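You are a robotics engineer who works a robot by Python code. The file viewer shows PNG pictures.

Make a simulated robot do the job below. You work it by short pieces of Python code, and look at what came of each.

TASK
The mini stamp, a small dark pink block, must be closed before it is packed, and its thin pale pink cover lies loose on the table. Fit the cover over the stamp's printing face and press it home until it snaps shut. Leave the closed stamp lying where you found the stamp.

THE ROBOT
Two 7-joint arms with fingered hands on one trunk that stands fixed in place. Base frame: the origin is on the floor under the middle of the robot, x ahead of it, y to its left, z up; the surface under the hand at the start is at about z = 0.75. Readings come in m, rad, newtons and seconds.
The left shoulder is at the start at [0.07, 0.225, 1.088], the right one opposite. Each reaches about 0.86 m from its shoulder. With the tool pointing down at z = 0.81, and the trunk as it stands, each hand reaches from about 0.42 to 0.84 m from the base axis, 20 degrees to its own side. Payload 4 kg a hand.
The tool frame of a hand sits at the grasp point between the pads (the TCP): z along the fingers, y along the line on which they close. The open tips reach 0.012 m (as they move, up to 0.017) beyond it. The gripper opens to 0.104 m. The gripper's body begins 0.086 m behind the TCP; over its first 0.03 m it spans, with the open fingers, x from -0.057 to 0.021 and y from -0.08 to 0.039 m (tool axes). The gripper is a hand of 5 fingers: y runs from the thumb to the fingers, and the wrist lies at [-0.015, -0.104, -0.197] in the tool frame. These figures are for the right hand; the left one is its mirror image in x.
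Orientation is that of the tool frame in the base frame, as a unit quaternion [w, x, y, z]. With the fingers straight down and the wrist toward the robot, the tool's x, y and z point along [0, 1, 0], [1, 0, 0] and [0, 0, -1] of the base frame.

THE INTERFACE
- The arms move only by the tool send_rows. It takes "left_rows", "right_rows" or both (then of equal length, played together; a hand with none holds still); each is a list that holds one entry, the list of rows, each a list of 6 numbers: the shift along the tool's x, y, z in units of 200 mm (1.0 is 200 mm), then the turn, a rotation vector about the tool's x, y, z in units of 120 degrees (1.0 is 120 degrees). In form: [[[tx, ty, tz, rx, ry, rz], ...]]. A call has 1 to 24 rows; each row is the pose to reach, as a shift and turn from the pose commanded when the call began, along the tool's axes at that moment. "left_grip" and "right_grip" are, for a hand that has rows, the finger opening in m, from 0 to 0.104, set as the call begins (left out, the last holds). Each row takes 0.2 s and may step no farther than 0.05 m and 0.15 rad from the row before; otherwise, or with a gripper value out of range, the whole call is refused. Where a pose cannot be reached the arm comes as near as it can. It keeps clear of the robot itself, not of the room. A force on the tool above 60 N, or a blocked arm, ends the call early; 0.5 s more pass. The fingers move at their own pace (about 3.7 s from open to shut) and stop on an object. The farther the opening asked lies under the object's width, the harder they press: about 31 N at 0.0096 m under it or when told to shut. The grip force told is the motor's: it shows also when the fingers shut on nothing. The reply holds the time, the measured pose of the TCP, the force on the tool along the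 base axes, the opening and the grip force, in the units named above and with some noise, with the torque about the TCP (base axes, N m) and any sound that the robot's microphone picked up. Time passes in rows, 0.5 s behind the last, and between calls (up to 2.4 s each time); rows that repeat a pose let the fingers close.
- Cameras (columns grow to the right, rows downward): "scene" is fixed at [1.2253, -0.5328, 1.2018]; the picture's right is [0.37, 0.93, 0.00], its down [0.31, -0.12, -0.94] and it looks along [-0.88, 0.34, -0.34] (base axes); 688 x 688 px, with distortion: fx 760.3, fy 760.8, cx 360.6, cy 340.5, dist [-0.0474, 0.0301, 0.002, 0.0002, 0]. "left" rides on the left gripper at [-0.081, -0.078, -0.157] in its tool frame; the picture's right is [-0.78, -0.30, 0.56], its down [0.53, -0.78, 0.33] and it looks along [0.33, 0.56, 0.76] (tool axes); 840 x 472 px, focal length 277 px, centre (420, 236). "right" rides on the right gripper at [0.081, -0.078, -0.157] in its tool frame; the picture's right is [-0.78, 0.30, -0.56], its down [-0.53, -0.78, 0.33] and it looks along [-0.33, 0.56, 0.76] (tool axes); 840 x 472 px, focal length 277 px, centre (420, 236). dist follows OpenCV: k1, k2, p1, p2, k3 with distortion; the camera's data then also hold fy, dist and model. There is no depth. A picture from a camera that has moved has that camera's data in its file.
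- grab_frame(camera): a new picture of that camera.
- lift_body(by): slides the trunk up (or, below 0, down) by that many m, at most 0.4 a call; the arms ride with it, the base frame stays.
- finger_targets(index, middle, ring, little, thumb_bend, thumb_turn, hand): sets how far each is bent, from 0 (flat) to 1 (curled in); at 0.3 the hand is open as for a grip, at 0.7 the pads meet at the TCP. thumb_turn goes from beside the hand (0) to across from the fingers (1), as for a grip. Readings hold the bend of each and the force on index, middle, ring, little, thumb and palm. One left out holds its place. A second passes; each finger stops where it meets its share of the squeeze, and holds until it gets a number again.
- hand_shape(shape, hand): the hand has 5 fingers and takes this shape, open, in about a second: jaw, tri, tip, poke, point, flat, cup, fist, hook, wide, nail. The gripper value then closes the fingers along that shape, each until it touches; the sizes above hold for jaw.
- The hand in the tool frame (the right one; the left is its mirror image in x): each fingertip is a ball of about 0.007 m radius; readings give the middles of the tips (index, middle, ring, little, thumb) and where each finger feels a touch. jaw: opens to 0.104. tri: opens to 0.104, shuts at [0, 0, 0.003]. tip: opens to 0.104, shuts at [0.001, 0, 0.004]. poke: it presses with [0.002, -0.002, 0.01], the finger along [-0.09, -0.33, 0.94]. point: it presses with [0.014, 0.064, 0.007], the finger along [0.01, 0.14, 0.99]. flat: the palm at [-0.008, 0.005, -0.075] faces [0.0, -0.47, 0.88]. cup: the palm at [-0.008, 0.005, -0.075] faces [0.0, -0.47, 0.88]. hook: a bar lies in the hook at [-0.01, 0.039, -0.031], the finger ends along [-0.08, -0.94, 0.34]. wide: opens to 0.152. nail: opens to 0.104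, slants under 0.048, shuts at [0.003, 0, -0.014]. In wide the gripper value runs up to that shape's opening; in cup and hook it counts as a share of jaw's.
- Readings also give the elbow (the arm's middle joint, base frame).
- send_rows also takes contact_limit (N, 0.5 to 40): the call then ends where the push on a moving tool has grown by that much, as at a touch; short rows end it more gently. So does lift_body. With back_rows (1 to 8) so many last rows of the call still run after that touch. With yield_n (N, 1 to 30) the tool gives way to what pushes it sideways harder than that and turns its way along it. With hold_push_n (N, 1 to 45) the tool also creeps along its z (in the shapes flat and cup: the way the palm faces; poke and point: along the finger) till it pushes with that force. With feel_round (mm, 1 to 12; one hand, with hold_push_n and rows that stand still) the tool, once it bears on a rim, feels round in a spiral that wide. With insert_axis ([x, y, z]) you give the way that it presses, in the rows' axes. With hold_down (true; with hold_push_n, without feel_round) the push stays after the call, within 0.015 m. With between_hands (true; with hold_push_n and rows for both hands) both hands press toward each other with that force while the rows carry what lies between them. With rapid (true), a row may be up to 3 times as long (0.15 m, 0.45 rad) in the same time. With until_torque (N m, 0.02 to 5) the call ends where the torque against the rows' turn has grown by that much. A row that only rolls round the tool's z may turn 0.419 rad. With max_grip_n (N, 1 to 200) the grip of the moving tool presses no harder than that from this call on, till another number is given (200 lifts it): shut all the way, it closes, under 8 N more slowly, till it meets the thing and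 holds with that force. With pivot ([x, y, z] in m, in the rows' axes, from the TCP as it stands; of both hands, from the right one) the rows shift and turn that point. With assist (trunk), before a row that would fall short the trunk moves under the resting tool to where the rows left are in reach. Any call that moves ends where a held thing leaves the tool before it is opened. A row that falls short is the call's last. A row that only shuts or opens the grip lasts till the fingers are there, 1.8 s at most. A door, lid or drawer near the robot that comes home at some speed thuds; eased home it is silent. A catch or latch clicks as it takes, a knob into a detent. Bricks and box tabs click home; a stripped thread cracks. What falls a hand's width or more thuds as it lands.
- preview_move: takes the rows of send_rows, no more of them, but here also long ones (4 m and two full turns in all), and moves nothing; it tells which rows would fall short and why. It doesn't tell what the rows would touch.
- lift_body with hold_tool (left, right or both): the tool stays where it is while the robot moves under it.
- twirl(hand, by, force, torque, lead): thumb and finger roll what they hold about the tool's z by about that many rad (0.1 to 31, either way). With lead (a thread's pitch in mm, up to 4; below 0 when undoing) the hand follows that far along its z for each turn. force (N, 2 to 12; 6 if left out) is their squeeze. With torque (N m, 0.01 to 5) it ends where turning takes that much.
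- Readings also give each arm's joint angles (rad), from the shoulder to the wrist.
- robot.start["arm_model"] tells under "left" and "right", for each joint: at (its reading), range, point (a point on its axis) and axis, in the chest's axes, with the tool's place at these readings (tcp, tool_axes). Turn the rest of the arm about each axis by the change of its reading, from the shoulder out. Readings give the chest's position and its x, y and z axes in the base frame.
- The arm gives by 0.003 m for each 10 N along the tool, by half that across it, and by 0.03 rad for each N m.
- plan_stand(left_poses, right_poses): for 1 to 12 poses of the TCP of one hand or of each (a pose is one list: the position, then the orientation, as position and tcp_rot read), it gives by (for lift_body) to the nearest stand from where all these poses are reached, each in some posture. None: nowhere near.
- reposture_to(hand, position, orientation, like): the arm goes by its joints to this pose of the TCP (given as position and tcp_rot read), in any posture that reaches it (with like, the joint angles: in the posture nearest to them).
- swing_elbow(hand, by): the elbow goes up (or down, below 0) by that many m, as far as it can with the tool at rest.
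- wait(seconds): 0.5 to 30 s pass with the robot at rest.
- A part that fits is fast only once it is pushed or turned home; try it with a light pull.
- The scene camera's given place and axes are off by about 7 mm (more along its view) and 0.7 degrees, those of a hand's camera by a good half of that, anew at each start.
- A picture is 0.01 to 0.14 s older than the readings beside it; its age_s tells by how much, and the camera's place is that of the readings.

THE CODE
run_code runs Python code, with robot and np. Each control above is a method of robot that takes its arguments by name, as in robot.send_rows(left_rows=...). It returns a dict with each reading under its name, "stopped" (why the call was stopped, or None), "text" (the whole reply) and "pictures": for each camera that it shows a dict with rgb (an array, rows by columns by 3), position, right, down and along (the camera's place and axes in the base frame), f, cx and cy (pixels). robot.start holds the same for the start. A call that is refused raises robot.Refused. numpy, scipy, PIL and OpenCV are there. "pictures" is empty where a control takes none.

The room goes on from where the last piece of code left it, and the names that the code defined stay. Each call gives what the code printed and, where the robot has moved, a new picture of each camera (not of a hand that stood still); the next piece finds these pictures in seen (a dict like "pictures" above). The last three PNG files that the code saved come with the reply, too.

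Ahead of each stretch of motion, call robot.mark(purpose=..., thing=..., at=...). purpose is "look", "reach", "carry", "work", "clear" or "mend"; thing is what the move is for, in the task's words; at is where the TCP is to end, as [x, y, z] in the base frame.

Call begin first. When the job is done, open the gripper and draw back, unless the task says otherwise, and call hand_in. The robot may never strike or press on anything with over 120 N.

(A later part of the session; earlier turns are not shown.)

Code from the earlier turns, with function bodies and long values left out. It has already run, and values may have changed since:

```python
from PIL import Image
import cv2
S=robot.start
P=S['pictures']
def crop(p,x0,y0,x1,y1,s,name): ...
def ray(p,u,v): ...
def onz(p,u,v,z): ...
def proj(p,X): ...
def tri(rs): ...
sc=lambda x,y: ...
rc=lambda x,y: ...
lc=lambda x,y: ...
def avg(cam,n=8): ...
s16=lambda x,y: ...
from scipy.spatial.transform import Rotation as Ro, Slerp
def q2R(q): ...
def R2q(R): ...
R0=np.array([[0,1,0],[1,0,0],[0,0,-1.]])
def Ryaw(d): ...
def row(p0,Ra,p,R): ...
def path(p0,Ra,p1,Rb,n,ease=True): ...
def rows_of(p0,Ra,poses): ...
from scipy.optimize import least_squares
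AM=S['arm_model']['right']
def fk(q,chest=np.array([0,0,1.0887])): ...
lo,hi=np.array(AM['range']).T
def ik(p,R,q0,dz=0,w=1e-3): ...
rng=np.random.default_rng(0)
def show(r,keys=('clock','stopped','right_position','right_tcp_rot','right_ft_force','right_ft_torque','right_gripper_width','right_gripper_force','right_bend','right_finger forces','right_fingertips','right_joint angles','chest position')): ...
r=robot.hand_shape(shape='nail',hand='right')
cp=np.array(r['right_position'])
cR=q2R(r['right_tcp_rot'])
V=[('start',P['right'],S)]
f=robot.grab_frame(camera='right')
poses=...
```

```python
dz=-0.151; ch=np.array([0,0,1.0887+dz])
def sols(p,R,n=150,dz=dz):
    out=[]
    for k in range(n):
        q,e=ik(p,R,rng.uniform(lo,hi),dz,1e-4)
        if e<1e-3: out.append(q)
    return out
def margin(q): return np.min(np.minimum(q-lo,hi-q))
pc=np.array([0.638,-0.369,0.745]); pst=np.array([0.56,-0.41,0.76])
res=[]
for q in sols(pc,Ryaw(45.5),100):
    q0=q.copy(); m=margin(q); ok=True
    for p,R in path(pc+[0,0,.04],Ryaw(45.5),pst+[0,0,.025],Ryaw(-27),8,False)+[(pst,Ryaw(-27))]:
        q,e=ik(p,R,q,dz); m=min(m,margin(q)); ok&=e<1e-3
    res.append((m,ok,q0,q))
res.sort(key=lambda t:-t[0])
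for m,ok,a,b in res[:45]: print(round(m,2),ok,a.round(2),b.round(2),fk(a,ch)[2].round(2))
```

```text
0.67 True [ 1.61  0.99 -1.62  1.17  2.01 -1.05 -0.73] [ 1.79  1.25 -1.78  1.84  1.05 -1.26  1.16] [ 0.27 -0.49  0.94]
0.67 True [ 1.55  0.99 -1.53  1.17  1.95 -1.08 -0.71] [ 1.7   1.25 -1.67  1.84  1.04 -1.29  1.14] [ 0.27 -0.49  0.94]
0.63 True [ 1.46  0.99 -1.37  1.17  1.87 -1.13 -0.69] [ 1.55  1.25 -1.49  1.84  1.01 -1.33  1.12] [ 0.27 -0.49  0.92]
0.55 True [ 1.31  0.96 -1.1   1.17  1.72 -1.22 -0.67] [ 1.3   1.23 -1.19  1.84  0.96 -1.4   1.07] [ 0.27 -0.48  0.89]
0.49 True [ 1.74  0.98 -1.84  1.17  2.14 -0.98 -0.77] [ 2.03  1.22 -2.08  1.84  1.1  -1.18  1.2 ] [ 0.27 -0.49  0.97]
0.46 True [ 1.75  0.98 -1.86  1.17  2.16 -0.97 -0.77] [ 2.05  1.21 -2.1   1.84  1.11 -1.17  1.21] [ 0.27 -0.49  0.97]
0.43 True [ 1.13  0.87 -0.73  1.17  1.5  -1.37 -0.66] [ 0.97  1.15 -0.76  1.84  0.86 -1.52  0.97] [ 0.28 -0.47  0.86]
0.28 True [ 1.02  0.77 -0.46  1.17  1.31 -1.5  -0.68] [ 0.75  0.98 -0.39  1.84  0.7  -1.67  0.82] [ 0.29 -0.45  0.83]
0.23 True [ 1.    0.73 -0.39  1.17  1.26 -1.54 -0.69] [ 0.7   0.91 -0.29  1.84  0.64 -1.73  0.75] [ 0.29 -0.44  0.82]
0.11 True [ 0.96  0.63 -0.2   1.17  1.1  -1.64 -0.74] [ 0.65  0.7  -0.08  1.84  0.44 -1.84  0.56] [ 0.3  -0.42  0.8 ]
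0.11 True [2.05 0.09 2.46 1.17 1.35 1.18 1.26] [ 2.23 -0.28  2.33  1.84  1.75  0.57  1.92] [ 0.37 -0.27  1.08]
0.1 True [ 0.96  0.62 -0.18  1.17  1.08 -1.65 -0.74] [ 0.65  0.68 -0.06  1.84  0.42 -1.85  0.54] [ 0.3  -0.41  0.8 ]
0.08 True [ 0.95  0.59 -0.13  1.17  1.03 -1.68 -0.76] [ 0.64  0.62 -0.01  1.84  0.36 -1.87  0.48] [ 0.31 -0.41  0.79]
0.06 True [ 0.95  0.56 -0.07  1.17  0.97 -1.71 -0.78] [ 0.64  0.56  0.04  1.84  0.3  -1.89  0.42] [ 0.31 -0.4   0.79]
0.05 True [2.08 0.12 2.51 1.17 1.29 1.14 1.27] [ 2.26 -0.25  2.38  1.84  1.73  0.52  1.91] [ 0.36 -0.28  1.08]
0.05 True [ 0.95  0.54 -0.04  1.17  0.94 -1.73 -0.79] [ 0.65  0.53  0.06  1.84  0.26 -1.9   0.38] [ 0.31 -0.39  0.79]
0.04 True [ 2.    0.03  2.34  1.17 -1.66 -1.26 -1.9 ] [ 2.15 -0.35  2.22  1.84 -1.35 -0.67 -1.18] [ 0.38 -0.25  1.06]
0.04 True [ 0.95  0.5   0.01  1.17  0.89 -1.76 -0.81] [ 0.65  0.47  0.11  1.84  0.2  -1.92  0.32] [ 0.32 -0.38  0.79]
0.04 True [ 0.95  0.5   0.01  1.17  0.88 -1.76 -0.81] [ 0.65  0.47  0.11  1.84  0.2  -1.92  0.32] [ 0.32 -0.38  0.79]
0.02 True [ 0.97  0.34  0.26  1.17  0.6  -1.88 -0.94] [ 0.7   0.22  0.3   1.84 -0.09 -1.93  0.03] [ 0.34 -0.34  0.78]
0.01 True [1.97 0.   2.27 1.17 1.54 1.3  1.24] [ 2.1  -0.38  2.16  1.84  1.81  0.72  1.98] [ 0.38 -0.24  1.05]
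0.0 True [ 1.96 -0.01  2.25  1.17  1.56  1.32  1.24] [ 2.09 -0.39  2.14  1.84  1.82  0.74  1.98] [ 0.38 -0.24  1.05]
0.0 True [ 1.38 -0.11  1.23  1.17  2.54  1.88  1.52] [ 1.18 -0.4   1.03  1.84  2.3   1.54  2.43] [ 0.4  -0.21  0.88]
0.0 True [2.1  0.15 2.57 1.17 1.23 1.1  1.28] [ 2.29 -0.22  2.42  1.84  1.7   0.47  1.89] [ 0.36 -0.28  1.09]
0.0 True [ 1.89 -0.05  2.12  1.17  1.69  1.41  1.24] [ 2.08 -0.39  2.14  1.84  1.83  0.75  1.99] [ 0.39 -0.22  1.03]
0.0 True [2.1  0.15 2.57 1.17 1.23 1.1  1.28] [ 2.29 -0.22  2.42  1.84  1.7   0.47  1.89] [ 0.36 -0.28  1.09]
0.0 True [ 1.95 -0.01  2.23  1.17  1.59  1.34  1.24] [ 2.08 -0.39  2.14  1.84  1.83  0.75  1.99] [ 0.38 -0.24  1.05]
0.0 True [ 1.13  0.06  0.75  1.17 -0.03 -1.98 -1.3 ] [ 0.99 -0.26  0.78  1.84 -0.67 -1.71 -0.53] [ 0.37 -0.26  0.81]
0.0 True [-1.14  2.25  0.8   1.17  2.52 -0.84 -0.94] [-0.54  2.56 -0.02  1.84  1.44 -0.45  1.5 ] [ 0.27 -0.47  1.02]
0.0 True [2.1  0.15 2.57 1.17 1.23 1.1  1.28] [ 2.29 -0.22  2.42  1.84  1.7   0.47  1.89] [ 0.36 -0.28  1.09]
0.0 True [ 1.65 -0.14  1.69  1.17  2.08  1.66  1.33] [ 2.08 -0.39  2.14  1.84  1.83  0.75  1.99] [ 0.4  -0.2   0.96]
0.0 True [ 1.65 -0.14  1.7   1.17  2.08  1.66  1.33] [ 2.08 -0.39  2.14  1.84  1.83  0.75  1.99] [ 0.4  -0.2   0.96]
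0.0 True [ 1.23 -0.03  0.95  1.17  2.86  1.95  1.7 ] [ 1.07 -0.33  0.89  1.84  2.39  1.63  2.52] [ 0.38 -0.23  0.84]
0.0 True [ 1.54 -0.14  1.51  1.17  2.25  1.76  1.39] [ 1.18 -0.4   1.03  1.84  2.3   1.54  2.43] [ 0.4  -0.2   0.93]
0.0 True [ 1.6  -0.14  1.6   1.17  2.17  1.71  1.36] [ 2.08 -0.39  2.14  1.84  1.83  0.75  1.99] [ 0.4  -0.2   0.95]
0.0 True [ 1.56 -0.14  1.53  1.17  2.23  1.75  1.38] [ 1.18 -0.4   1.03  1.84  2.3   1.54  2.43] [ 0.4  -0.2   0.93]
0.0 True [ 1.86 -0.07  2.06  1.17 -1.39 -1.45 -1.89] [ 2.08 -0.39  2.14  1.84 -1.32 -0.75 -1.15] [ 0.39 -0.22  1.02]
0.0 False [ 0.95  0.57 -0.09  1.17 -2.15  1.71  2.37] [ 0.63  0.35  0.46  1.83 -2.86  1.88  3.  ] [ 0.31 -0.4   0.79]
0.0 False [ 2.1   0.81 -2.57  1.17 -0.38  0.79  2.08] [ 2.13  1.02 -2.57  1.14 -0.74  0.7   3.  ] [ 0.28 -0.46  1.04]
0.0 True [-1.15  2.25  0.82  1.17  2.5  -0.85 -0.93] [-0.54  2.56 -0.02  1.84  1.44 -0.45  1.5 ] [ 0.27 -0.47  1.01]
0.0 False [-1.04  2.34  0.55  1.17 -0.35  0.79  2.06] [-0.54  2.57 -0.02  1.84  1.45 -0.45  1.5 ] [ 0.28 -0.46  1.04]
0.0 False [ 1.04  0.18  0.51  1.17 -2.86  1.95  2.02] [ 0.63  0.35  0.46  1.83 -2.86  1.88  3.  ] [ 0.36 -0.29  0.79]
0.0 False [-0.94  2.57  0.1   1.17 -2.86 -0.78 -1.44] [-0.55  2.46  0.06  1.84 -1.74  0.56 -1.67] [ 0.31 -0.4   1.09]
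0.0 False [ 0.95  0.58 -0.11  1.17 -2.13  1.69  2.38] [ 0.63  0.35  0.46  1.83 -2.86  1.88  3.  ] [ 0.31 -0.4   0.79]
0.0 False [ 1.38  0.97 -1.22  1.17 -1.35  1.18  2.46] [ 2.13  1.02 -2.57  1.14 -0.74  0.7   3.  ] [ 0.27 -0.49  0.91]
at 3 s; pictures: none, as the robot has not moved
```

```python
qs=np.array(r['right_joint angles'])
def sim(q1):
    for t in np.linspace(0,1,11):
        p,R,e=fk(qs+(q1-qs)*t,ch)
        print(round(t,1),p.round(3),'tilt',round(np.degrees(np.arccos(-R[2,2]))),'yaw',round(np.degrees(np.arctan2(R[1,1],R[0,1]))),'idx',(p+R@[0,.065,.01]).round(3),'th',(p+R@[0,-.065,.01]).round(3),'cam',(p+R@[.081,-.078,-.157]).round(2))
for tgt,yaw,like in [([0.60,-0.40,0.84],40,[2.0,1.1,-2.2,1.3,2.2,-.9,-.7]),([0.60,-0.40,0.84],40,[1.6,1.0,-1.6,1.3,2.0,-1.05,-.7]),([0.52,-0.44,0.86],15,[1.8,1.2,-1.9,1.7,1.6,-.9,0.2])]:
    q1,e=ik(np.array(tgt),Ryaw(yaw),np.array(like),dz); print(q1,e); sim(q1)
# alternatives by rows only
for mid,my in [([0.52,-0.43,0.81],-10),([0.5,-0.44,0.80],0),([0.56,-0.41,0.81],-27)]:
    poses=path(cp,cR,mid,Ryaw(my),4,False)+path(np.array(mid),Ryaw(my),[0.638,-0.369,0.80],Ryaw(45.5),6,False)+[(np.array([0.638,-0.369,0.74]),Ryaw(45.5)),(np.array([0.638,-0.369,0.78]),Ryaw(45.5))]+path(np.array([0.638,-0.369,0.78]),Ryaw(45.5),[0.56,-0.41,0.78],Ryaw(-27),10,False)+[(np.array([0.56,-0.41,0.75]),Ryaw(-27))]
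    print(robot.preview_move(right_rows=rows_of(cp,cR,poses))['text'].split('\n')[0])
```

```text
[ 2.1568  1.0688 -2.1513  1.2966  2.2138 -1.0523 -0.6425] 8.823305075500584e-07
0.0 [ 0.379 -0.507  0.842] tilt 0 yaw 0 idx [ 0.444 -0.507  0.832] th [ 0.314 -0.507  0.832] cam [ 0.3  -0.43  1.  ]
0.1 [ 0.403 -0.564  0.86 ] tilt 17 yaw -7 idx [ 0.468 -0.571  0.869] th [ 0.344 -0.556  0.832] cam [ 0.29 -0.47  0.99]
0.2 [ 0.415 -0.621  0.856] tilt 27 yaw -16 idx [ 0.475 -0.637  0.876] th [ 0.363 -0.606  0.818] cam [ 0.3  -0.52  0.97]
0.3 [ 0.425 -0.663  0.826] tilt 31 yaw -25 idx [ 0.481 -0.687  0.85 ] th [ 0.379 -0.64   0.785] cam [ 0.31 -0.54  0.93]
0.4 [ 0.443 -0.677  0.781] tilt 29 yaw -30 idx [ 0.498 -0.707  0.802] th [ 0.398 -0.649  0.742] cam [ 0.34 -0.55  0.89]
0.5 [ 0.473 -0.661  0.736] tilt 23 yaw -29 idx [ 0.53  -0.691  0.75 ] th [ 0.424 -0.632  0.703] cam [ 0.38 -0.55  0.86]
0.6 [ 0.51  -0.619  0.707] tilt 16 yaw -22 idx [ 0.572 -0.642  0.713] th [ 0.455 -0.594  0.682] cam [ 0.43 -0.52  0.85]
0.7 [ 0.547 -0.562  0.703] tilt 10 yaw -10 idx [ 0.612 -0.572  0.702] th [ 0.485 -0.549  0.685] cam [ 0.46 -0.48  0.86]
0.8 [ 0.576 -0.502  0.727] tilt 6 yaw 5 idx [ 0.641 -0.495  0.721] th [ 0.512 -0.506  0.713] cam [ 0.48 -0.44  0.89]
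0.9 [ 0.594 -0.447  0.774] tilt 3 yaw 22 idx [ 0.654 -0.421  0.765] th [ 0.534 -0.47   0.763] cam [ 0.49 -0.41  0.93]
code8:6: RuntimeWarning: invalid value encountered in arccos
  print(round(t,1),p.round(3),'tilt',round(np.degrees(np.arccos(-R[2,2]))),'yaw',round(np.degrees(np.arctan2(R[1,1],R[0,1]))),'idx',(p+R@[0,.065,.01]).round(3),'th',(p+R@[0,-.065,.01]).round(3),'cam',(p+R@[.081,-.078,-.157]).round(2))
Traceback (most recent call last):
  File "code8", line 8, in <module>
    q1,e=ik(np.array(tgt),Ryaw(yaw),np.array(like),dz); print(q1,e); sim(q1)
                                                                     ~~~^^^^
  File "code8", line 6, in sim
    print(round(t,1),p.round(3),'tilt',round(np.degrees(np.arccos(-R[2,2]))),'yaw',round(np.degrees(np.arctan2(R[1,1],R[0,1]))),'idx',(p+R@[0,.065,.01]).round(3),'th',(p+R@[0,-.065,.01]).round(3),'cam',(p+R@[.081,-.078,-.157]).round(2))
                                       ~~~~~^^^^^^^^^^^^^^^^^^^^^^^^^^^^^^^^
ValueError: cannot convert float NaN to integer
at 3 s; pictures: none, as the robot has not moved
```

```python
for mid,my in [([0.52,-0.43,0.81],-10),([0.5,-0.44,0.80],0),([0.56,-0.41,0.81],-27),([0.51,-0.44,0.82],22)]:
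    poses=path(cp,cR,mid,Ryaw(my),4,False)+path(np.array(mid),Ryaw(my),[0.638,-0.369,0.80],Ryaw(45.5),6,False)+[(np.array([0.638,-0.369,0.74]),Ryaw(45.5)),(np.array([0.638,-0.369,0.78]),Ryaw(45.5))]+path(np.array([0.638,-0.369,0.78]),Ryaw(45.5),[0.56,-0.41,0.78],Ryaw(-27),10,False)+[(np.array([0.56,-0.41,0.75]),Ryaw(-27))]
    print(robot.preview_move(right_rows=rows_of(cp,cR,poses))['text'].split('\n')[0])
# null-space in present shoulder family
def ik_q3(p,R,q0,q3,dz):
    def f(q):
        a,B,_=fk(q,np.array([0,0,1.0887+dz]))
        return np.r_[a-p,0.3*Ro.from_matrix(B@R.T).as_rotvec(),q[2]-q3,1e-5*(q-q0)]
    s=least_squares(f,q0); return s.x
for d in (-0.151,-0.1,-0.06):
  print('dz',d)
  for nm,p,y in [('cover',pc,45.5),('mid',(pc+pst)/2+[0,0,.025],10),('stamp',pst,-27)]:
    q=np.array([-0.8,2.5,0,1.5,0,0.5,2.0])
    for q3 in (-0.1,0.1,0.3,0.5,0.7):
        q=ik_q3(p,Ryaw(y),q,q3,d); print('  ',nm,q.round(2),round(margin(q),2))
```

```text
right hand would fall short: row 3, 4, 5, 19, 20, 21, 22, 23 (row 3: joint 2, 7 at its end (1 is at the shoulder); short by 0.011 m and 0.017 rad; another posture of the arm reaches the last pose; with assist the robot looks for a place from which the rows are in reach)
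right hand would fall short: row 19, 20, 21, 22, 23 (row 19: joint 2, 7 at its end (1 is at the shoulder); short by 0.008 m and 0.14 rad; another posture of the arm reaches the last pose; with assist the robot looks for a place from which the rows are in reach)
right hand would fall short: row 2, 3, 4, 5, 6, 19, 20, 21, 22, 23 (row 2: joint 2, 7 at its end (1 is at the shoulder); short by 0.034 m and 0.07 rad; another posture of the arm reaches the last pose; with assist the robot looks for a place from which the rows are in reach)
right hand would fall short: row 19, 20, 21, 22, 23 (row 19: joint 2, 7 at its end (1 is at the shoulder); short by 0.008 m and 0.14 rad; another posture of the arm reaches the last pose; with assist the robot looks for a place from which the rows are in reach)
dz -0.151
   cover [-0.94  2.69 -0.1   1.17  0.6   0.84  1.53] -0.13
   cover [-0.94  2.57  0.1   1.17  0.28  0.78  1.7 ] -0.0
   cover [-0.96  2.45  0.3   1.17 -0.02  0.76  1.87] 0.11
   cover [-1.02  2.36  0.5   1.17 -0.29  0.78  2.03] 0.13
   cover [-1.09  2.28  0.7   1.17 -0.52  0.82  2.15] 0.06
   mid [-0.62  2.62 -0.1   1.61  0.11  0.29  2.37] -0.05
   mid [-0.62  2.43  0.1   1.61 -0.68  0.35  3.  ] 0.0
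   mid [-0.66  2.27  0.3   1.61 -1.08  0.49  3.27] -0.27
   mid [-0.75  2.15  0.5   1.61 -1.29  0.61  3.37] -0.37
   mid [-0.86  2.07  0.7   1.61 -1.42  0.72  3.41] -0.4
   stamp [-0.55  2.66 -0.1   1.84 -1.65  0.34  4.67] -1.67
   stamp [-0.55  2.42  0.1   1.84 -1.76  0.6   4.6 ] -1.59
   stamp [-0.61  2.23  0.3   1.84 -1.85  0.8   4.52] -1.52
   stamp [-0.71  2.1   0.5   1.84 -1.92  0.94  4.46] -1.46
   stamp [-0.83  2.01  0.7   1.84 -1.97  1.05  4.41] -1.41
dz -0.1
   cover [-1.04  2.7  -0.1   1.16  0.7   0.79  1.42] -0.13
   cover [-1.04  2.57  0.1   1.16  0.39  0.72  1.58] -0.01
   cover [-1.07  2.46  0.3   1.16  0.07  0.69  1.76] 0.08
   cover [-1.12  2.37  0.5   1.16 -0.22  0.7   1.93] 0.03
   cover [-1.2   2.29  0.7   1.16 -0.47  0.74  2.07] -0.05
   mid [-0.73  2.62 -0.1   1.61  0.44  0.21  2.03] -0.05
   mid [-0.73  2.42  0.1   1.61 -0.69  0.24  3.  ] 0.0
   mid [-0.78  2.26  0.3   1.61 -1.18  0.38  3.34] -0.34
   mid [-0.86  2.14  0.5   1.61 -1.38  0.51  3.43] -0.43
   mid [-0.97  2.06  0.7   1.61 -1.5   0.61  3.46] -0.46
   stamp [-0.68  2.66 -0.1   1.84  1.12 -0.31  1.92] -0.1
   stamp [-0.68  2.42  0.1   1.84  1.17 -0.55  1.67] 0.14
   stamp [-0.74  2.23  0.3   1.84  1.14 -0.74  1.53] 0.33
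   stamp [-0.84  2.1   0.5   1.84  1.09 -0.87  1.44] 0.31
   stamp [-0.97  2.01  0.7   1.84  1.06 -0.97  1.37] 0.19
dz -0.06
   cover [-1.14  2.71 -0.1   1.13  0.79  0.77  1.33] -0.14
   cover [-1.14  2.58  0.1   1.13  0.48  0.7   1.49] -0.02
   cover [-1.17  2.47  0.3   1.13  0.16  0.66  1.67] -0.01
   cover [-1.22  2.38  0.5   1.13 -0.14  0.66  1.84] -0.07
   cover [-1.29  2.31  0.7   1.13 -0.4   0.68  1.99] -0.14
   mid [-0.83  2.62 -0.1   1.6   0.9   0.18  1.58] -0.06
   mid [-0.83  2.43  0.1   1.6  -0.62  0.14  2.93] 0.07
   mid [-0.88  2.27  0.3   1.6  -1.25  0.29  3.41] -0.41
   mid [-0.96  2.16  0.5   1.6  -1.46  0.42  3.49] -0.49
   mid [-1.07  2.07  0.7   1.6  -1.57  0.53  3.51] -0.51
   stamp [-0.8   2.68 -0.1   1.82  0.83 -0.31  2.24] -0.11
   stamp [-0.8   2.44  0.1   1.82  1.   -0.51  1.86] 0.12
   stamp [-0.85  2.25  0.3   1.82  1.01 -0.69  1.66] 0.3
   stamp [-0.95  2.12  0.5   1.82  0.99 -0.81  1.54] 0.2
   stamp [-1.07  2.03  0.7   1.82  0.96 -0.91  1.46] 0.08
at 6 s; pictures: scene
```

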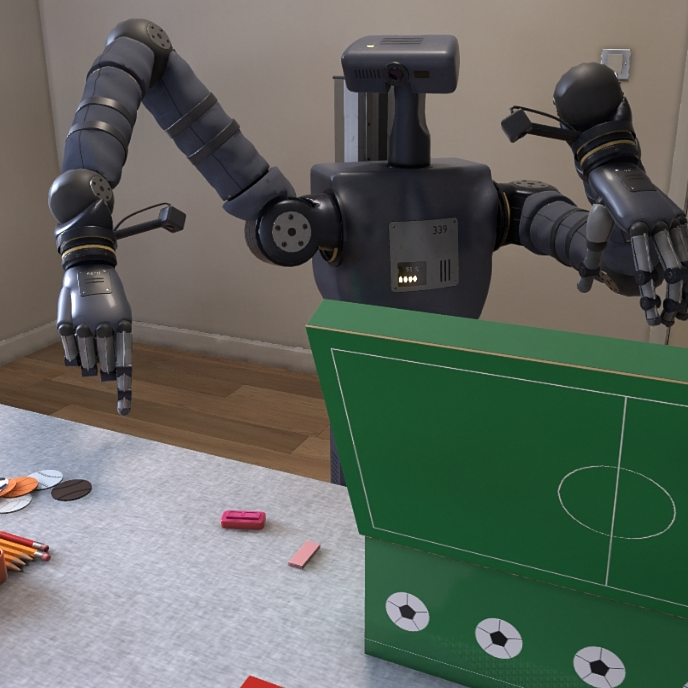

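```python
pa=np.array([0.638,-0.369,0.785]); pb=np.array([0.56,-0.41,0.785])
qa=ik_q3(pa,Ryaw(45.5),np.array([-0.96,2.45,0.3,1.17,-0.02,0.76,1.87]),0.3,dz)
qb=ik_q3(pb,Ryaw(-27),np.array([-0.55,2.42,0.1,1.84,1.38,-0.6,1.46]),0.1,dz)
print(qa,qb)
JP=[]
for t in np.linspace(0,1,13)[1:]:
    q=qa+(qb-qa)*t
    p,R,e=fk(q,ch); JP.append((p,R))
    y=np.degrees(np.arctan2(R[1,1],R[0,1]))
    print(round(t,2),p.round(3),round(y,1),np.degrees(Ro.from_matrix(Ryaw(y).T@R).as_rotvec()).round(1),q[5].round(2))
pre=path(cp,cR,[0.638,-0.369,0.80],Ryaw(45.5),6,False)+[(np.array([0.638,-0.369,0.742]),Ryaw(45.5)),(pa,Ryaw(45.5))]
post=[(np.array([0.56,-0.41,0.75]),Ryaw(-27))]
print(robot.preview_move(right_rows=rows_of(cp,cR,pre+JP+post))['text'].split('\n')[0])
def carry(pa,ya,pb,yb,n,tx,ty=0,ease=False):
    out=[]
    for i in range(1,n+1):
        s=i/n
        if ease: s=0.5*s+0.5*(0.5-0.5*np.cos(np.pi*s))
        out.append((pa+(pb-pa)*s,Ryaw(ya+(yb-ya)*s)@Ro.from_rotvec(np.radians([tx,ty,0])*np.sin(np.pi*s)).as_matrix()))
    return out
for tx in (-15,-10,-6,6,10,15):
    q=qa.copy(); mm=9
    for p,R in carry(pa,45.5,pb,-27,60,tx): q,e=ik(p,R,q,dz,1e-2); mm=min(mm,margin(q))
    print(tx,q.round(2),round(mm,2),round(e,4),robot.preview_move(right_rows=rows_of(cp,cR,pre+carry(pa,45.5,pb,-27,14,tx)+post))['text'].split('\n')[0][:120])
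```

```text
[-0.8911  2.4594  0.3     1.1627 -0.0657  0.8274  1.9393] [-0.4933  2.4274  0.1     1.8355  1.4801 -0.6257  1.359 ]
0.08 [ 0.655 -0.354  0.799] 41.9 [-6.7 -0.9  0.1] 0.71
0.17 [ 0.669 -0.344  0.813] 37.4 [-12.5  -1.3   0.1] 0.59
0.25 [ 0.681 -0.34   0.827] 32.0 [-17.3  -1.1   0.2] 0.46
0.33 [ 0.689 -0.342  0.837] 25.7 [-20.8  -0.3   0. ] 0.34
0.42 [ 0.693 -0.348  0.844] 18.7 [-23.    1.   -0.2] 0.22
0.5 [ 0.692 -0.357  0.847] 11.3 [-23.7   2.4  -0.5] 0.1
0.58 [ 0.686 -0.369  0.845] 3.8 [-22.9   3.7  -0.7] -0.02
0.67 [ 0.674 -0.381  0.838] -3.5 [-20.6   4.5  -0.8] -0.14
0.75 [ 0.655 -0.392  0.828] -10.2 [-17.    4.7  -0.7] -0.26
0.83 [ 0.63  -0.402  0.814] -16.4 [-12.3   4.   -0.4] -0.38
0.92 [ 0.598 -0.408  0.8  ] -22.0 [-6.6  2.4 -0.1] -0.5
1.0 [ 0.56  -0.41   0.785] -27.0 [-0.  0.  0.] -0.63
every row is in reach
-15 [-0.49  2.56 -0.02  1.84  1.57 -0.48  1.37] 0.0 0.0001 every row is in reach
-10 [-0.49  2.57 -0.02  1.84  1.57 -0.48  1.37] 0.0 0.0 every row is in reach
-6 [-0.48  2.57 -0.29  1.81 -0.12  0.05  3.  ] 0.0 0.077 right hand would fall short: row 17, 18, 19, 20, 21, 22, 23 (row 17: joint 2, 7 at its end (1 is at the shoulder); short
6 [-0.48  2.57 -0.29  1.81 -0.12  0.05  3.  ] 0.0 0.077 right hand would fall short: row 17, 18, 19, 20, 21, 22, 23 (row 17: joint 2, 7 at its end (1 is at the shoulder); short
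10 [-0.48  2.57 -0.29  1.81 -0.12  0.05  3.  ] 0.0 0.077 right hand would fall short: row 17, 18, 19, 20, 21, 22, 23 (row 17: joint 2, 7 at its end (1 is at the shoulder); short
15 [-0.48  2.57 -0.29  1.81 -0.12  0.05  3.  ] 0.0 0.077 right hand would fall short: row 17, 18, 19, 20, 21, 22, 23 (row 17: joint 2, 7 at its end (1 is at the shoulder); short
at 14 s; pictures: scene
```

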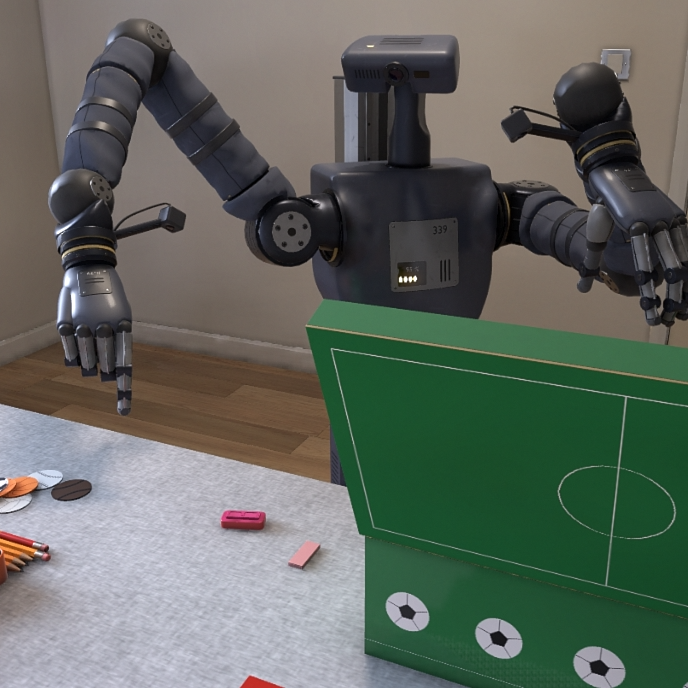

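```python
def go(poses,**kw):
    global cp,cR,r
    r=robot.send_rows(right_rows=rows_of(cp,cR,poses),**kw)
    if r['stopped'] or 'hold_push_n' in kw:
        cp=np.array(r['right_position']); cR=q2R(r['right_tcp_rot'])
    else: cp,cR=np.array(poses[-1][0]),poses[-1][1]
    show(r); R=q2R(r['right_tcp_rot']); y=np.degrees(np.arctan2(R[1,1],R[0,1]))
    print('yaw',y,'tilt',np.degrees(Ro.from_matrix(Ryaw(y).T@R).as_rotvec()).round(2))
    return r
cp=np.array([0.380,-0.5074,0.8421]); cR=Ryaw(0.05)
robot.mark(purpose='reach',thing='pale pink cover',at=[0.636,-0.369,0.79])
go(path(cp,cR,[0.636,-0.369,0.79],Ryaw(45.5),15),right_grip=0.026)
```

```text
clock: 17.5
right_position: [0.6363, -0.3692, 0.7897]
right_tcp_rot: [-0.003, 0.378, 0.926, 0.0]
right_ft_force: [-0.6, -0.6, 0.1]
right_ft_torque: [-0.01, 0.0, -0.01]
right_gripper_width: 0.0257
right_gripper_force: 0.2
right_shape: nail
right_bend: [0.71, 0.93, 0.95, 0.96, 0.5, 1.0]
right_finger forces: [0.1, 0.0, 0.0, 0.0, 0.1, 0.0]
right_fingertips: [[0.0015, 0.0206, -0.0138], [-0.0088, -0.0036, -0.0469], [-0.025, -0.0067, -0.0553], [-0.0363, -0.0083, -0.0618], [0.0016, -0.0203, -0.0148]]
right_joint angles: [-0.885, 2.442, 0.332, 1.169, -0.117, 0.838, 1.974]
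right_elbow: [0.2832, -0.4337, 1.0835]
right joints allow a turn about the tool's z of: [0.524, -0.524]
trunk travel left (down, up): [-0.433, 0.507]
chest position: [-0.0002, -0.0007, 0.9378]
chest axes: [[1.0, 0.0, -0.0003], [0.0, 1.0, 0.0002], [0.0003, -0.0002, 1.0]]
yaw 45.58907406472919 tilt [0.13 0.32 0.  ]
at 17 s; pictures: scene, right
```

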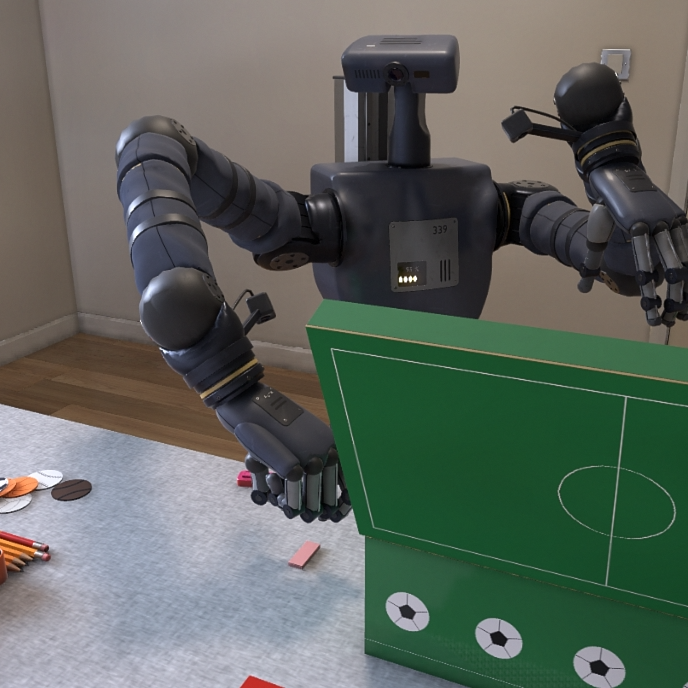

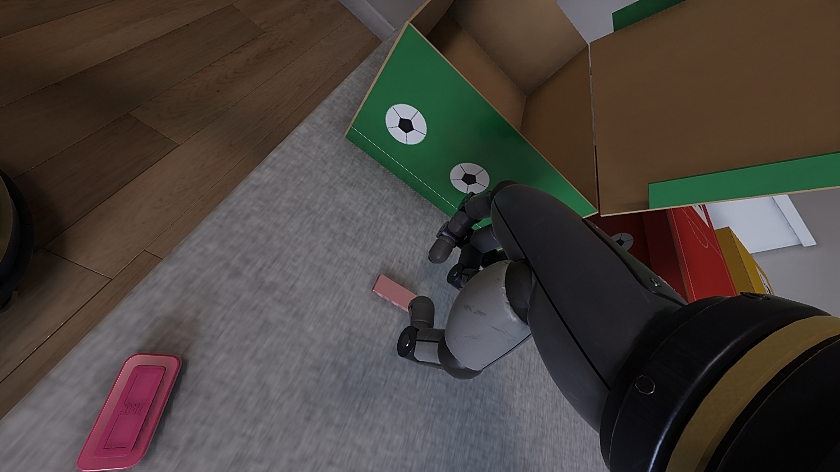

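```python
V.append(('hover',seen['right'],r)); SC1=seen['scene']
pr=seen['right']; print({a:b for a,b in pr.items() if a!='rgb'})
print('stamp right',onz(pr,132,408,0.768),'scene',onz(SC1,245,476,0.772))
print('cover',onz(pr,381,274,0.757),onz(pr,373,289,0.757))
crop(pr,60,335,210,472,7,'a.png'); crop(pr,350,220,470,370,7,'b.png'); crop(SC1,210,440,370,590,7,'c.png')
print(r['text'])
```

```text
{'position': array([ 0.5244, -0.3664,  0.9471]), 'right': array([ 0.7653, -0.3296,  0.5529]), 'down': array([-0.1606, -0.9296, -0.3318]), 'along': array([ 0.6233,  0.1651, -0.7643]), 'f': 276.6, 'cx': 420.0, 'cy': 236.0, 'age_s': 0.03}
stamp right [ 0.4927 -0.3745  0.768 ] scene [ 0.4796 -0.379   0.772 ]
cover [ 0.63   -0.3484  0.757 ] [ 0.6198 -0.3575  0.757 ]
clock: 17.5
left_position: [0.611, -0.0114, 0.9588]
left_tcp_rot: [0.0, 0.708, 0.707, 0.0]
left_ft_force: [0.6, -0.4, 0.3]
left_ft_torque: [0.0, -0.01, 0.03]
left_gripper_width: 0.1037
left_gripper_force: 0.1
left_shape: jaw
left_bend: [0.3, 0.3, 0.3, 0.3, 0.3, 0.97]
left_finger forces: [0.0, 0.1, 0.0, 0.1, 0.0, 0.1]
left_fingertips: [[-0.006, 0.058, 0.0029], [0.0108, 0.0577, 0.0034], [0.0281, 0.0602, -0.0004], [0.0426, 0.057, -0.0185], [-0.0003, -0.0587, 0.0012]]
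left_joint angles: [1.496, -0.077, -0.648, 1.292, 0.473, -2.011, 0.723]
left_elbow: [0.3987, 0.1865, 0.9276]
right_position: [0.6363, -0.3692, 0.7897]
right_tcp_rot: [-0.003, 0.378, 0.926, 0.0]
right_ft_force: [-0.6, -0.6, 0.1]
right_ft_torque: [-0.01, 0.0, -0.01]
right_gripper_width: 0.0257
right_gripper_force: 0.2
right_shape: nail
right_bend: [0.71, 0.93, 0.95, 0.96, 0.5, 1.0]
right_finger forces: [0.1, 0.0, 0.0, 0.0, 0.1, 0.0]
right_fingertips: [[0.0015, 0.0206, -0.0138], [-0.0088, -0.0036, -0.0469], [-0.025, -0.0067, -0.0553], [-0.0363, -0.0083, -0.0618], [0.0016, -0.0203, -0.0148]]
right_joint angles: [-0.885, 2.442, 0.332, 1.169, -0.117, 0.838, 1.974]
right_elbow: [0.2832, -0.4337, 1.0835]
right joints allow a turn about the tool's z of: [0.524, -0.524]
trunk travel left (down, up): [-0.433, 0.507]
chest position: [-0.0002, -0.0007, 0.9378]
chest axes: [[1.0, 0.0, -0.0003], [0.0, 1.0, 0.0002], [0.0003, -0.0002, 1.0]]
at 17 s; pictures: a.png, b.png, c.png
```

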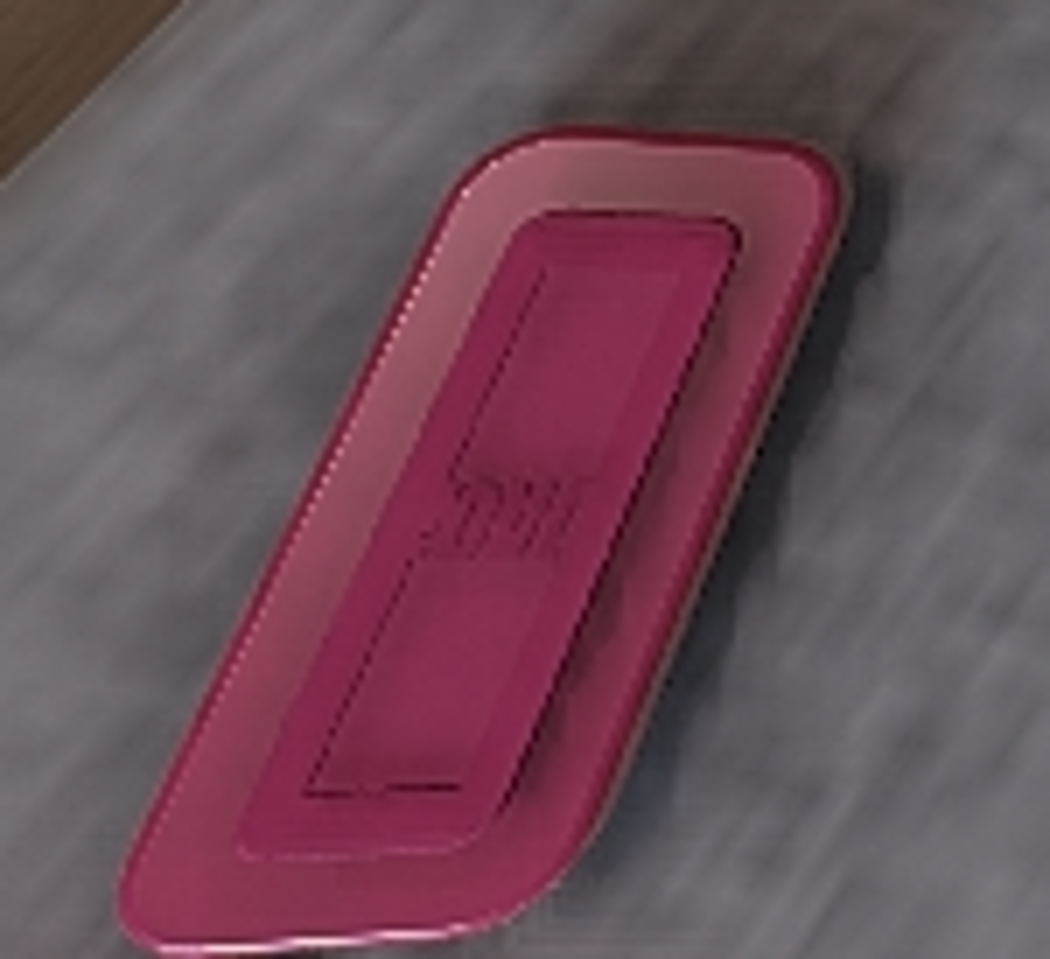

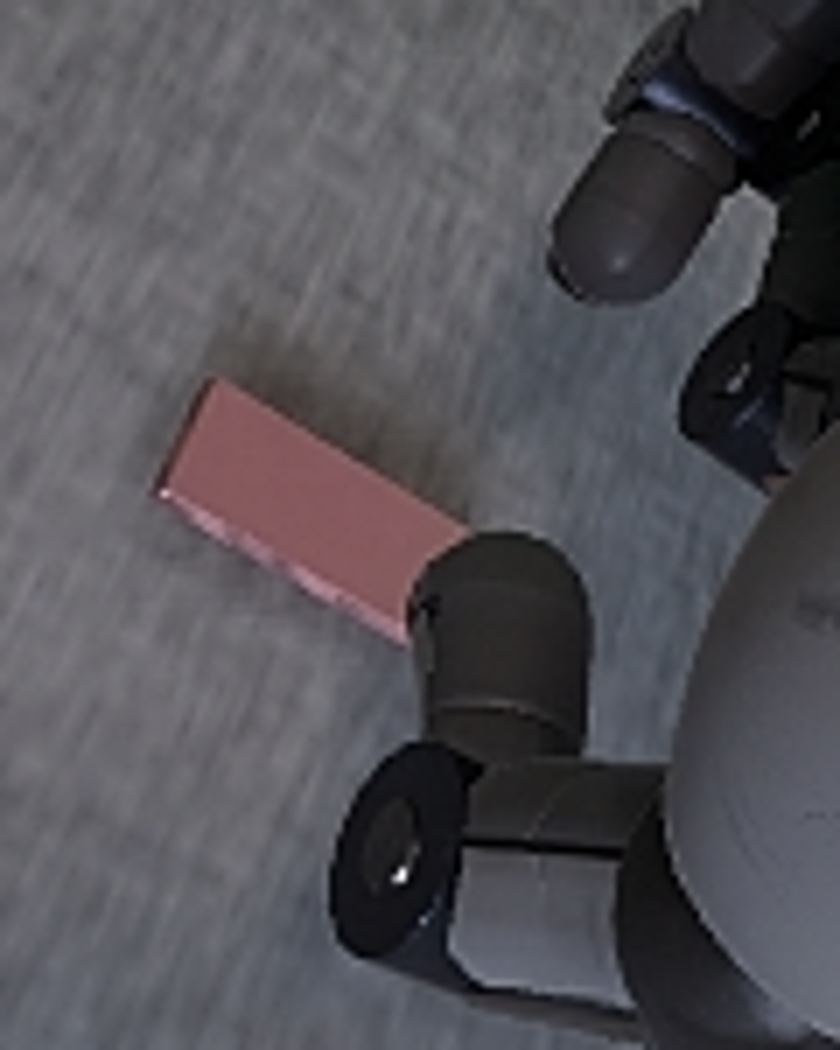

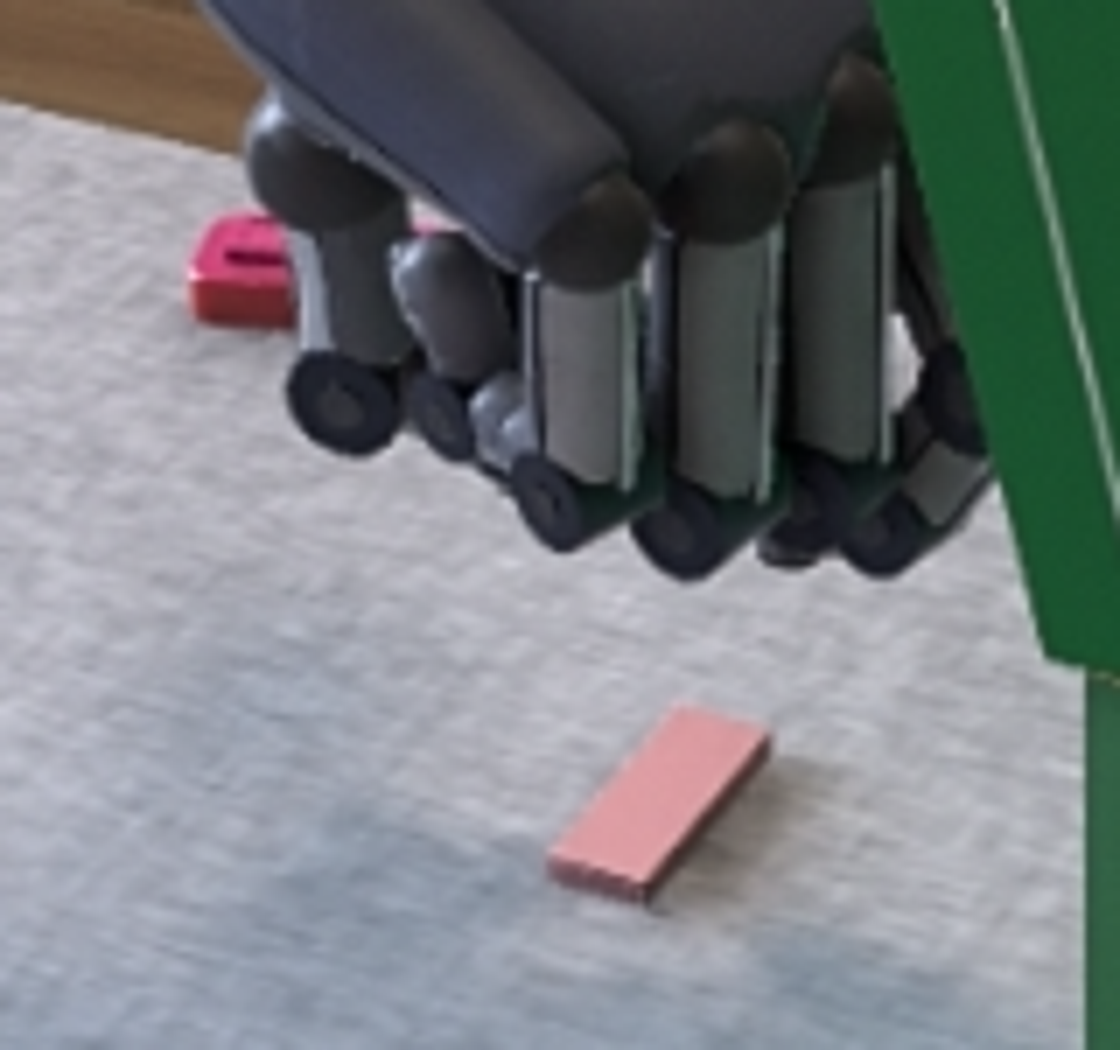

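```python
def tool_of(rd): return np.array(rd['right_position']),q2R(rd['right_tcp_rot'])
for nm,p,rd in V:
    t,R=tool_of(rd); Rc=np.array([p['right'],p['down'],p['along']]).T
    print(nm,R.T@(p['position']-t),(R.T@Rc).T.round(4).tolist())
from PIL import ImageDraw
def overlay(p,box,s,name,polys=(),circles=(),gamma=1.0):
    x0,y0,x1,y1=box
    a=(255*(p['rgb'][y0:y1,x0:x1]/255.)**gamma).astype(np.uint8)
    im=Image.fromarray(a).resize(((x1-x0)*s,(y1-y0)*s),Image.BICUBIC); d=ImageDraw.Draw(im)
    T=lambda uv:[((u+.5-x0)*s,(v+.5-y0)*s) for u,v in uv]
    for X,c in polys:
        q=T(proj(p,X)); d.line(q+[q[0]],fill=c,width=1)
    for X,rad,c in circles:
        v=X-p['position']; v=v/np.linalg.norm(v); a1=np.cross(v,[0,0,1.]); a1/=np.linalg.norm(a1); a2=np.cross(v,a1)
        q=T(proj(p,np.array([X+rad*(np.cos(k)*a1+np.sin(k)*a2) for k in np.linspace(0,6.283,40)]))); d.line(q,fill=c,width=1)
    im.save(name)
t,R=tool_of(r); ft=np.array(r['right_fingertips'])
overlay(pr,(390,220,470,330),9,'a.png',circles=[(t+R@ft[i],0.007,'yellow') for i in (0,4)],gamma=0.6)
t,R=tool_of(S); ft=np.array(S['right_fingertips'])
overlay(P['right'],(360,190,500,410),5,'b.png',circles=[(t+R@ft[i],0.007,'yellow') for i in range(5)],gamma=0.6)
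h=lambda x,y:(60+x/7-.5,335+y/7-.5)
C=np.array([onz(pr,*h(*q),0.768) for q in [(528,210),(750,220),(482,848),(228,862)]]);print(C,[np.linalg.norm(C[i]-C[i-1]) for i in range(4)], np.degrees(np.arctan2(*(C[1]-C[2])[[1,0]])),C.mean(0))
print('table edge',onz(pr,0,418,.755),onz(pr,390,40,.755))
```

```text
start [ 0.0819 -0.0783 -0.1596] [[-0.7777, 0.2952, -0.5549], [-0.5329, -0.7779, 0.333], [-0.3334, 0.5548, 0.7624]]
low [ 0.0803 -0.0783 -0.1569] [[-0.777, 0.2974, -0.5548], [-0.5345, -0.7772, 0.3321], [-0.3324, 0.5546, 0.7629]]
hover [ 0.0828 -0.0767 -0.1568] [[-0.7743, 0.2989, -0.5579], [-0.5377, -0.7757, 0.3306], [-0.3339, 0.5559, 0.7612]]
[[ 0.4955 -0.3576  0.768 ]
 [ 0.5052 -0.3626  0.768 ]
 [ 0.4898 -0.3915  0.768 ]
 [ 0.4806 -0.3865  0.768 ]] [np.float64(0.03250882429808976), np.float64(0.01086516654521649), np.float64(0.03272364502117684), np.float64(0.010514397805394132)] 61.9808978965235 [ 0.4928 -0.3745  0.768 ]
table edge [ 0.4565 -0.3607  0.755 ] [ 0.7377 -0.0861  0.755 ]
at 17 s; pictures: a.png, b.png
```

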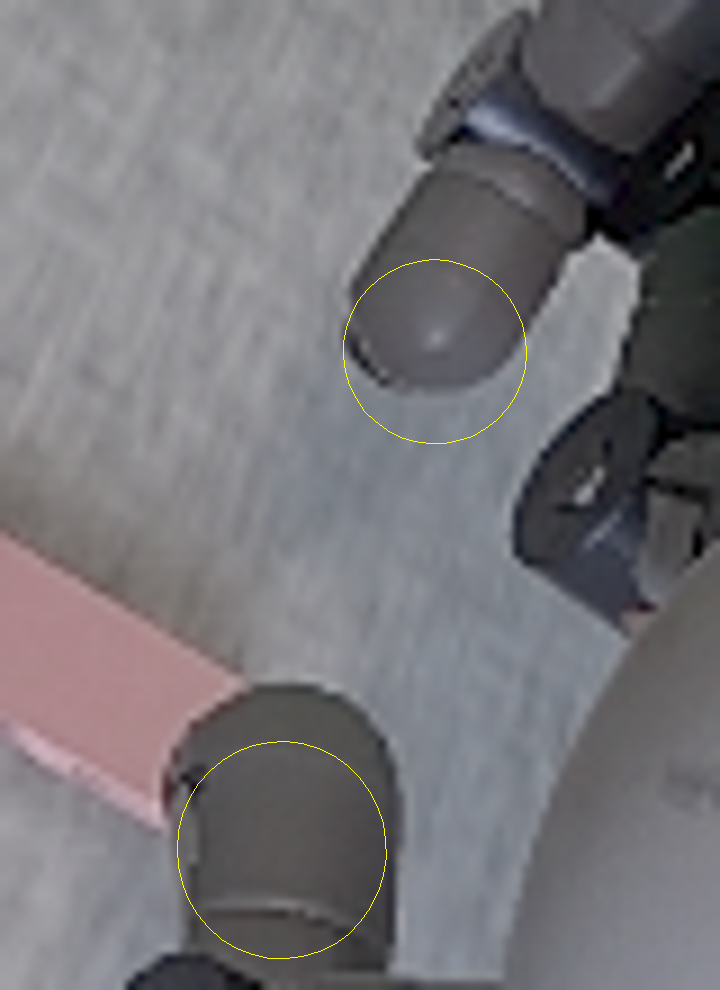

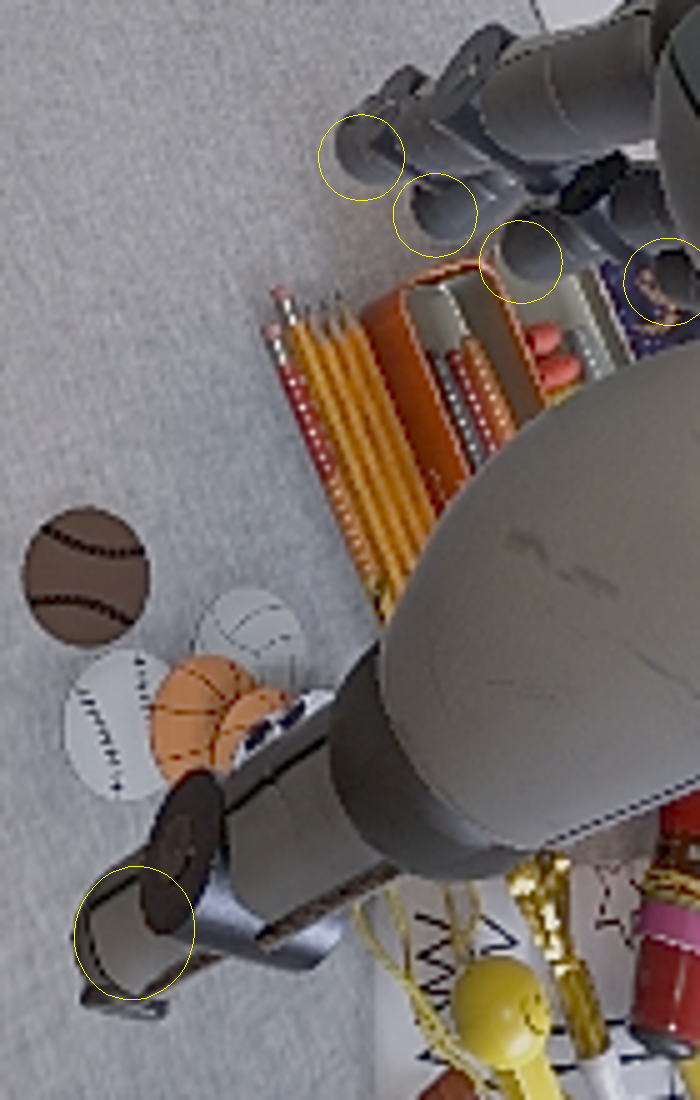

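```python
def sheet(items,name,hw=10,s=12,gamma=0.7):
    W=(2*hw+1)*s; n=len(items); cols=min(n,5); rows=(n+cols-1)//cols
    im=Image.new('RGB',(cols*(W+4),rows*(W+4)))
    for i,(p,u,v) in enumerate(items):
        a=cv2.getRectSubPix((255*(p['rgb']/255.)**gamma).astype(np.uint8),(2*hw+1,2*hw+1),(float(u),float(v)))
        t=Image.fromarray(a).resize((W,W),Image.BICUBIC); d=ImageDraw.Draw(t); c=W/2
        d.line([(c-8,c),(c+8,c)],fill='yellow'); d.line([(c,c-8),(c,c+8)],fill='yellow'); d.text((2,2),f'{i}: {u:.1f},{v:.1f}',fill='yellow')
        im.paste(t,((i%cols)*(W+4),(i//cols)*(W+4)))
    im.save(name)
p0,p1,p2=[v[1] for v in V]
sheet([(p0,240,80),(p0,245,12),(p0,380,50),(p0,270.3,56.7),(p0,317,66.5),(p0,355.5,74.5),(p0,355,97),(p0,443,92.5),(p0,463.5,97),(p0,481.5,101),
       (p2,345,136),(p2,408,23),(p2,598,211),(p2,405,125),(p2,469,178),(p1,391,27),(p1,493,35),(p1,514,44),(p1,532,51.5),(p1,358,71)],'a.png')
crop(p1,335,55,390,150,10,'b.png')
```

```text
at 17 s; pictures: a.png, b.png
```

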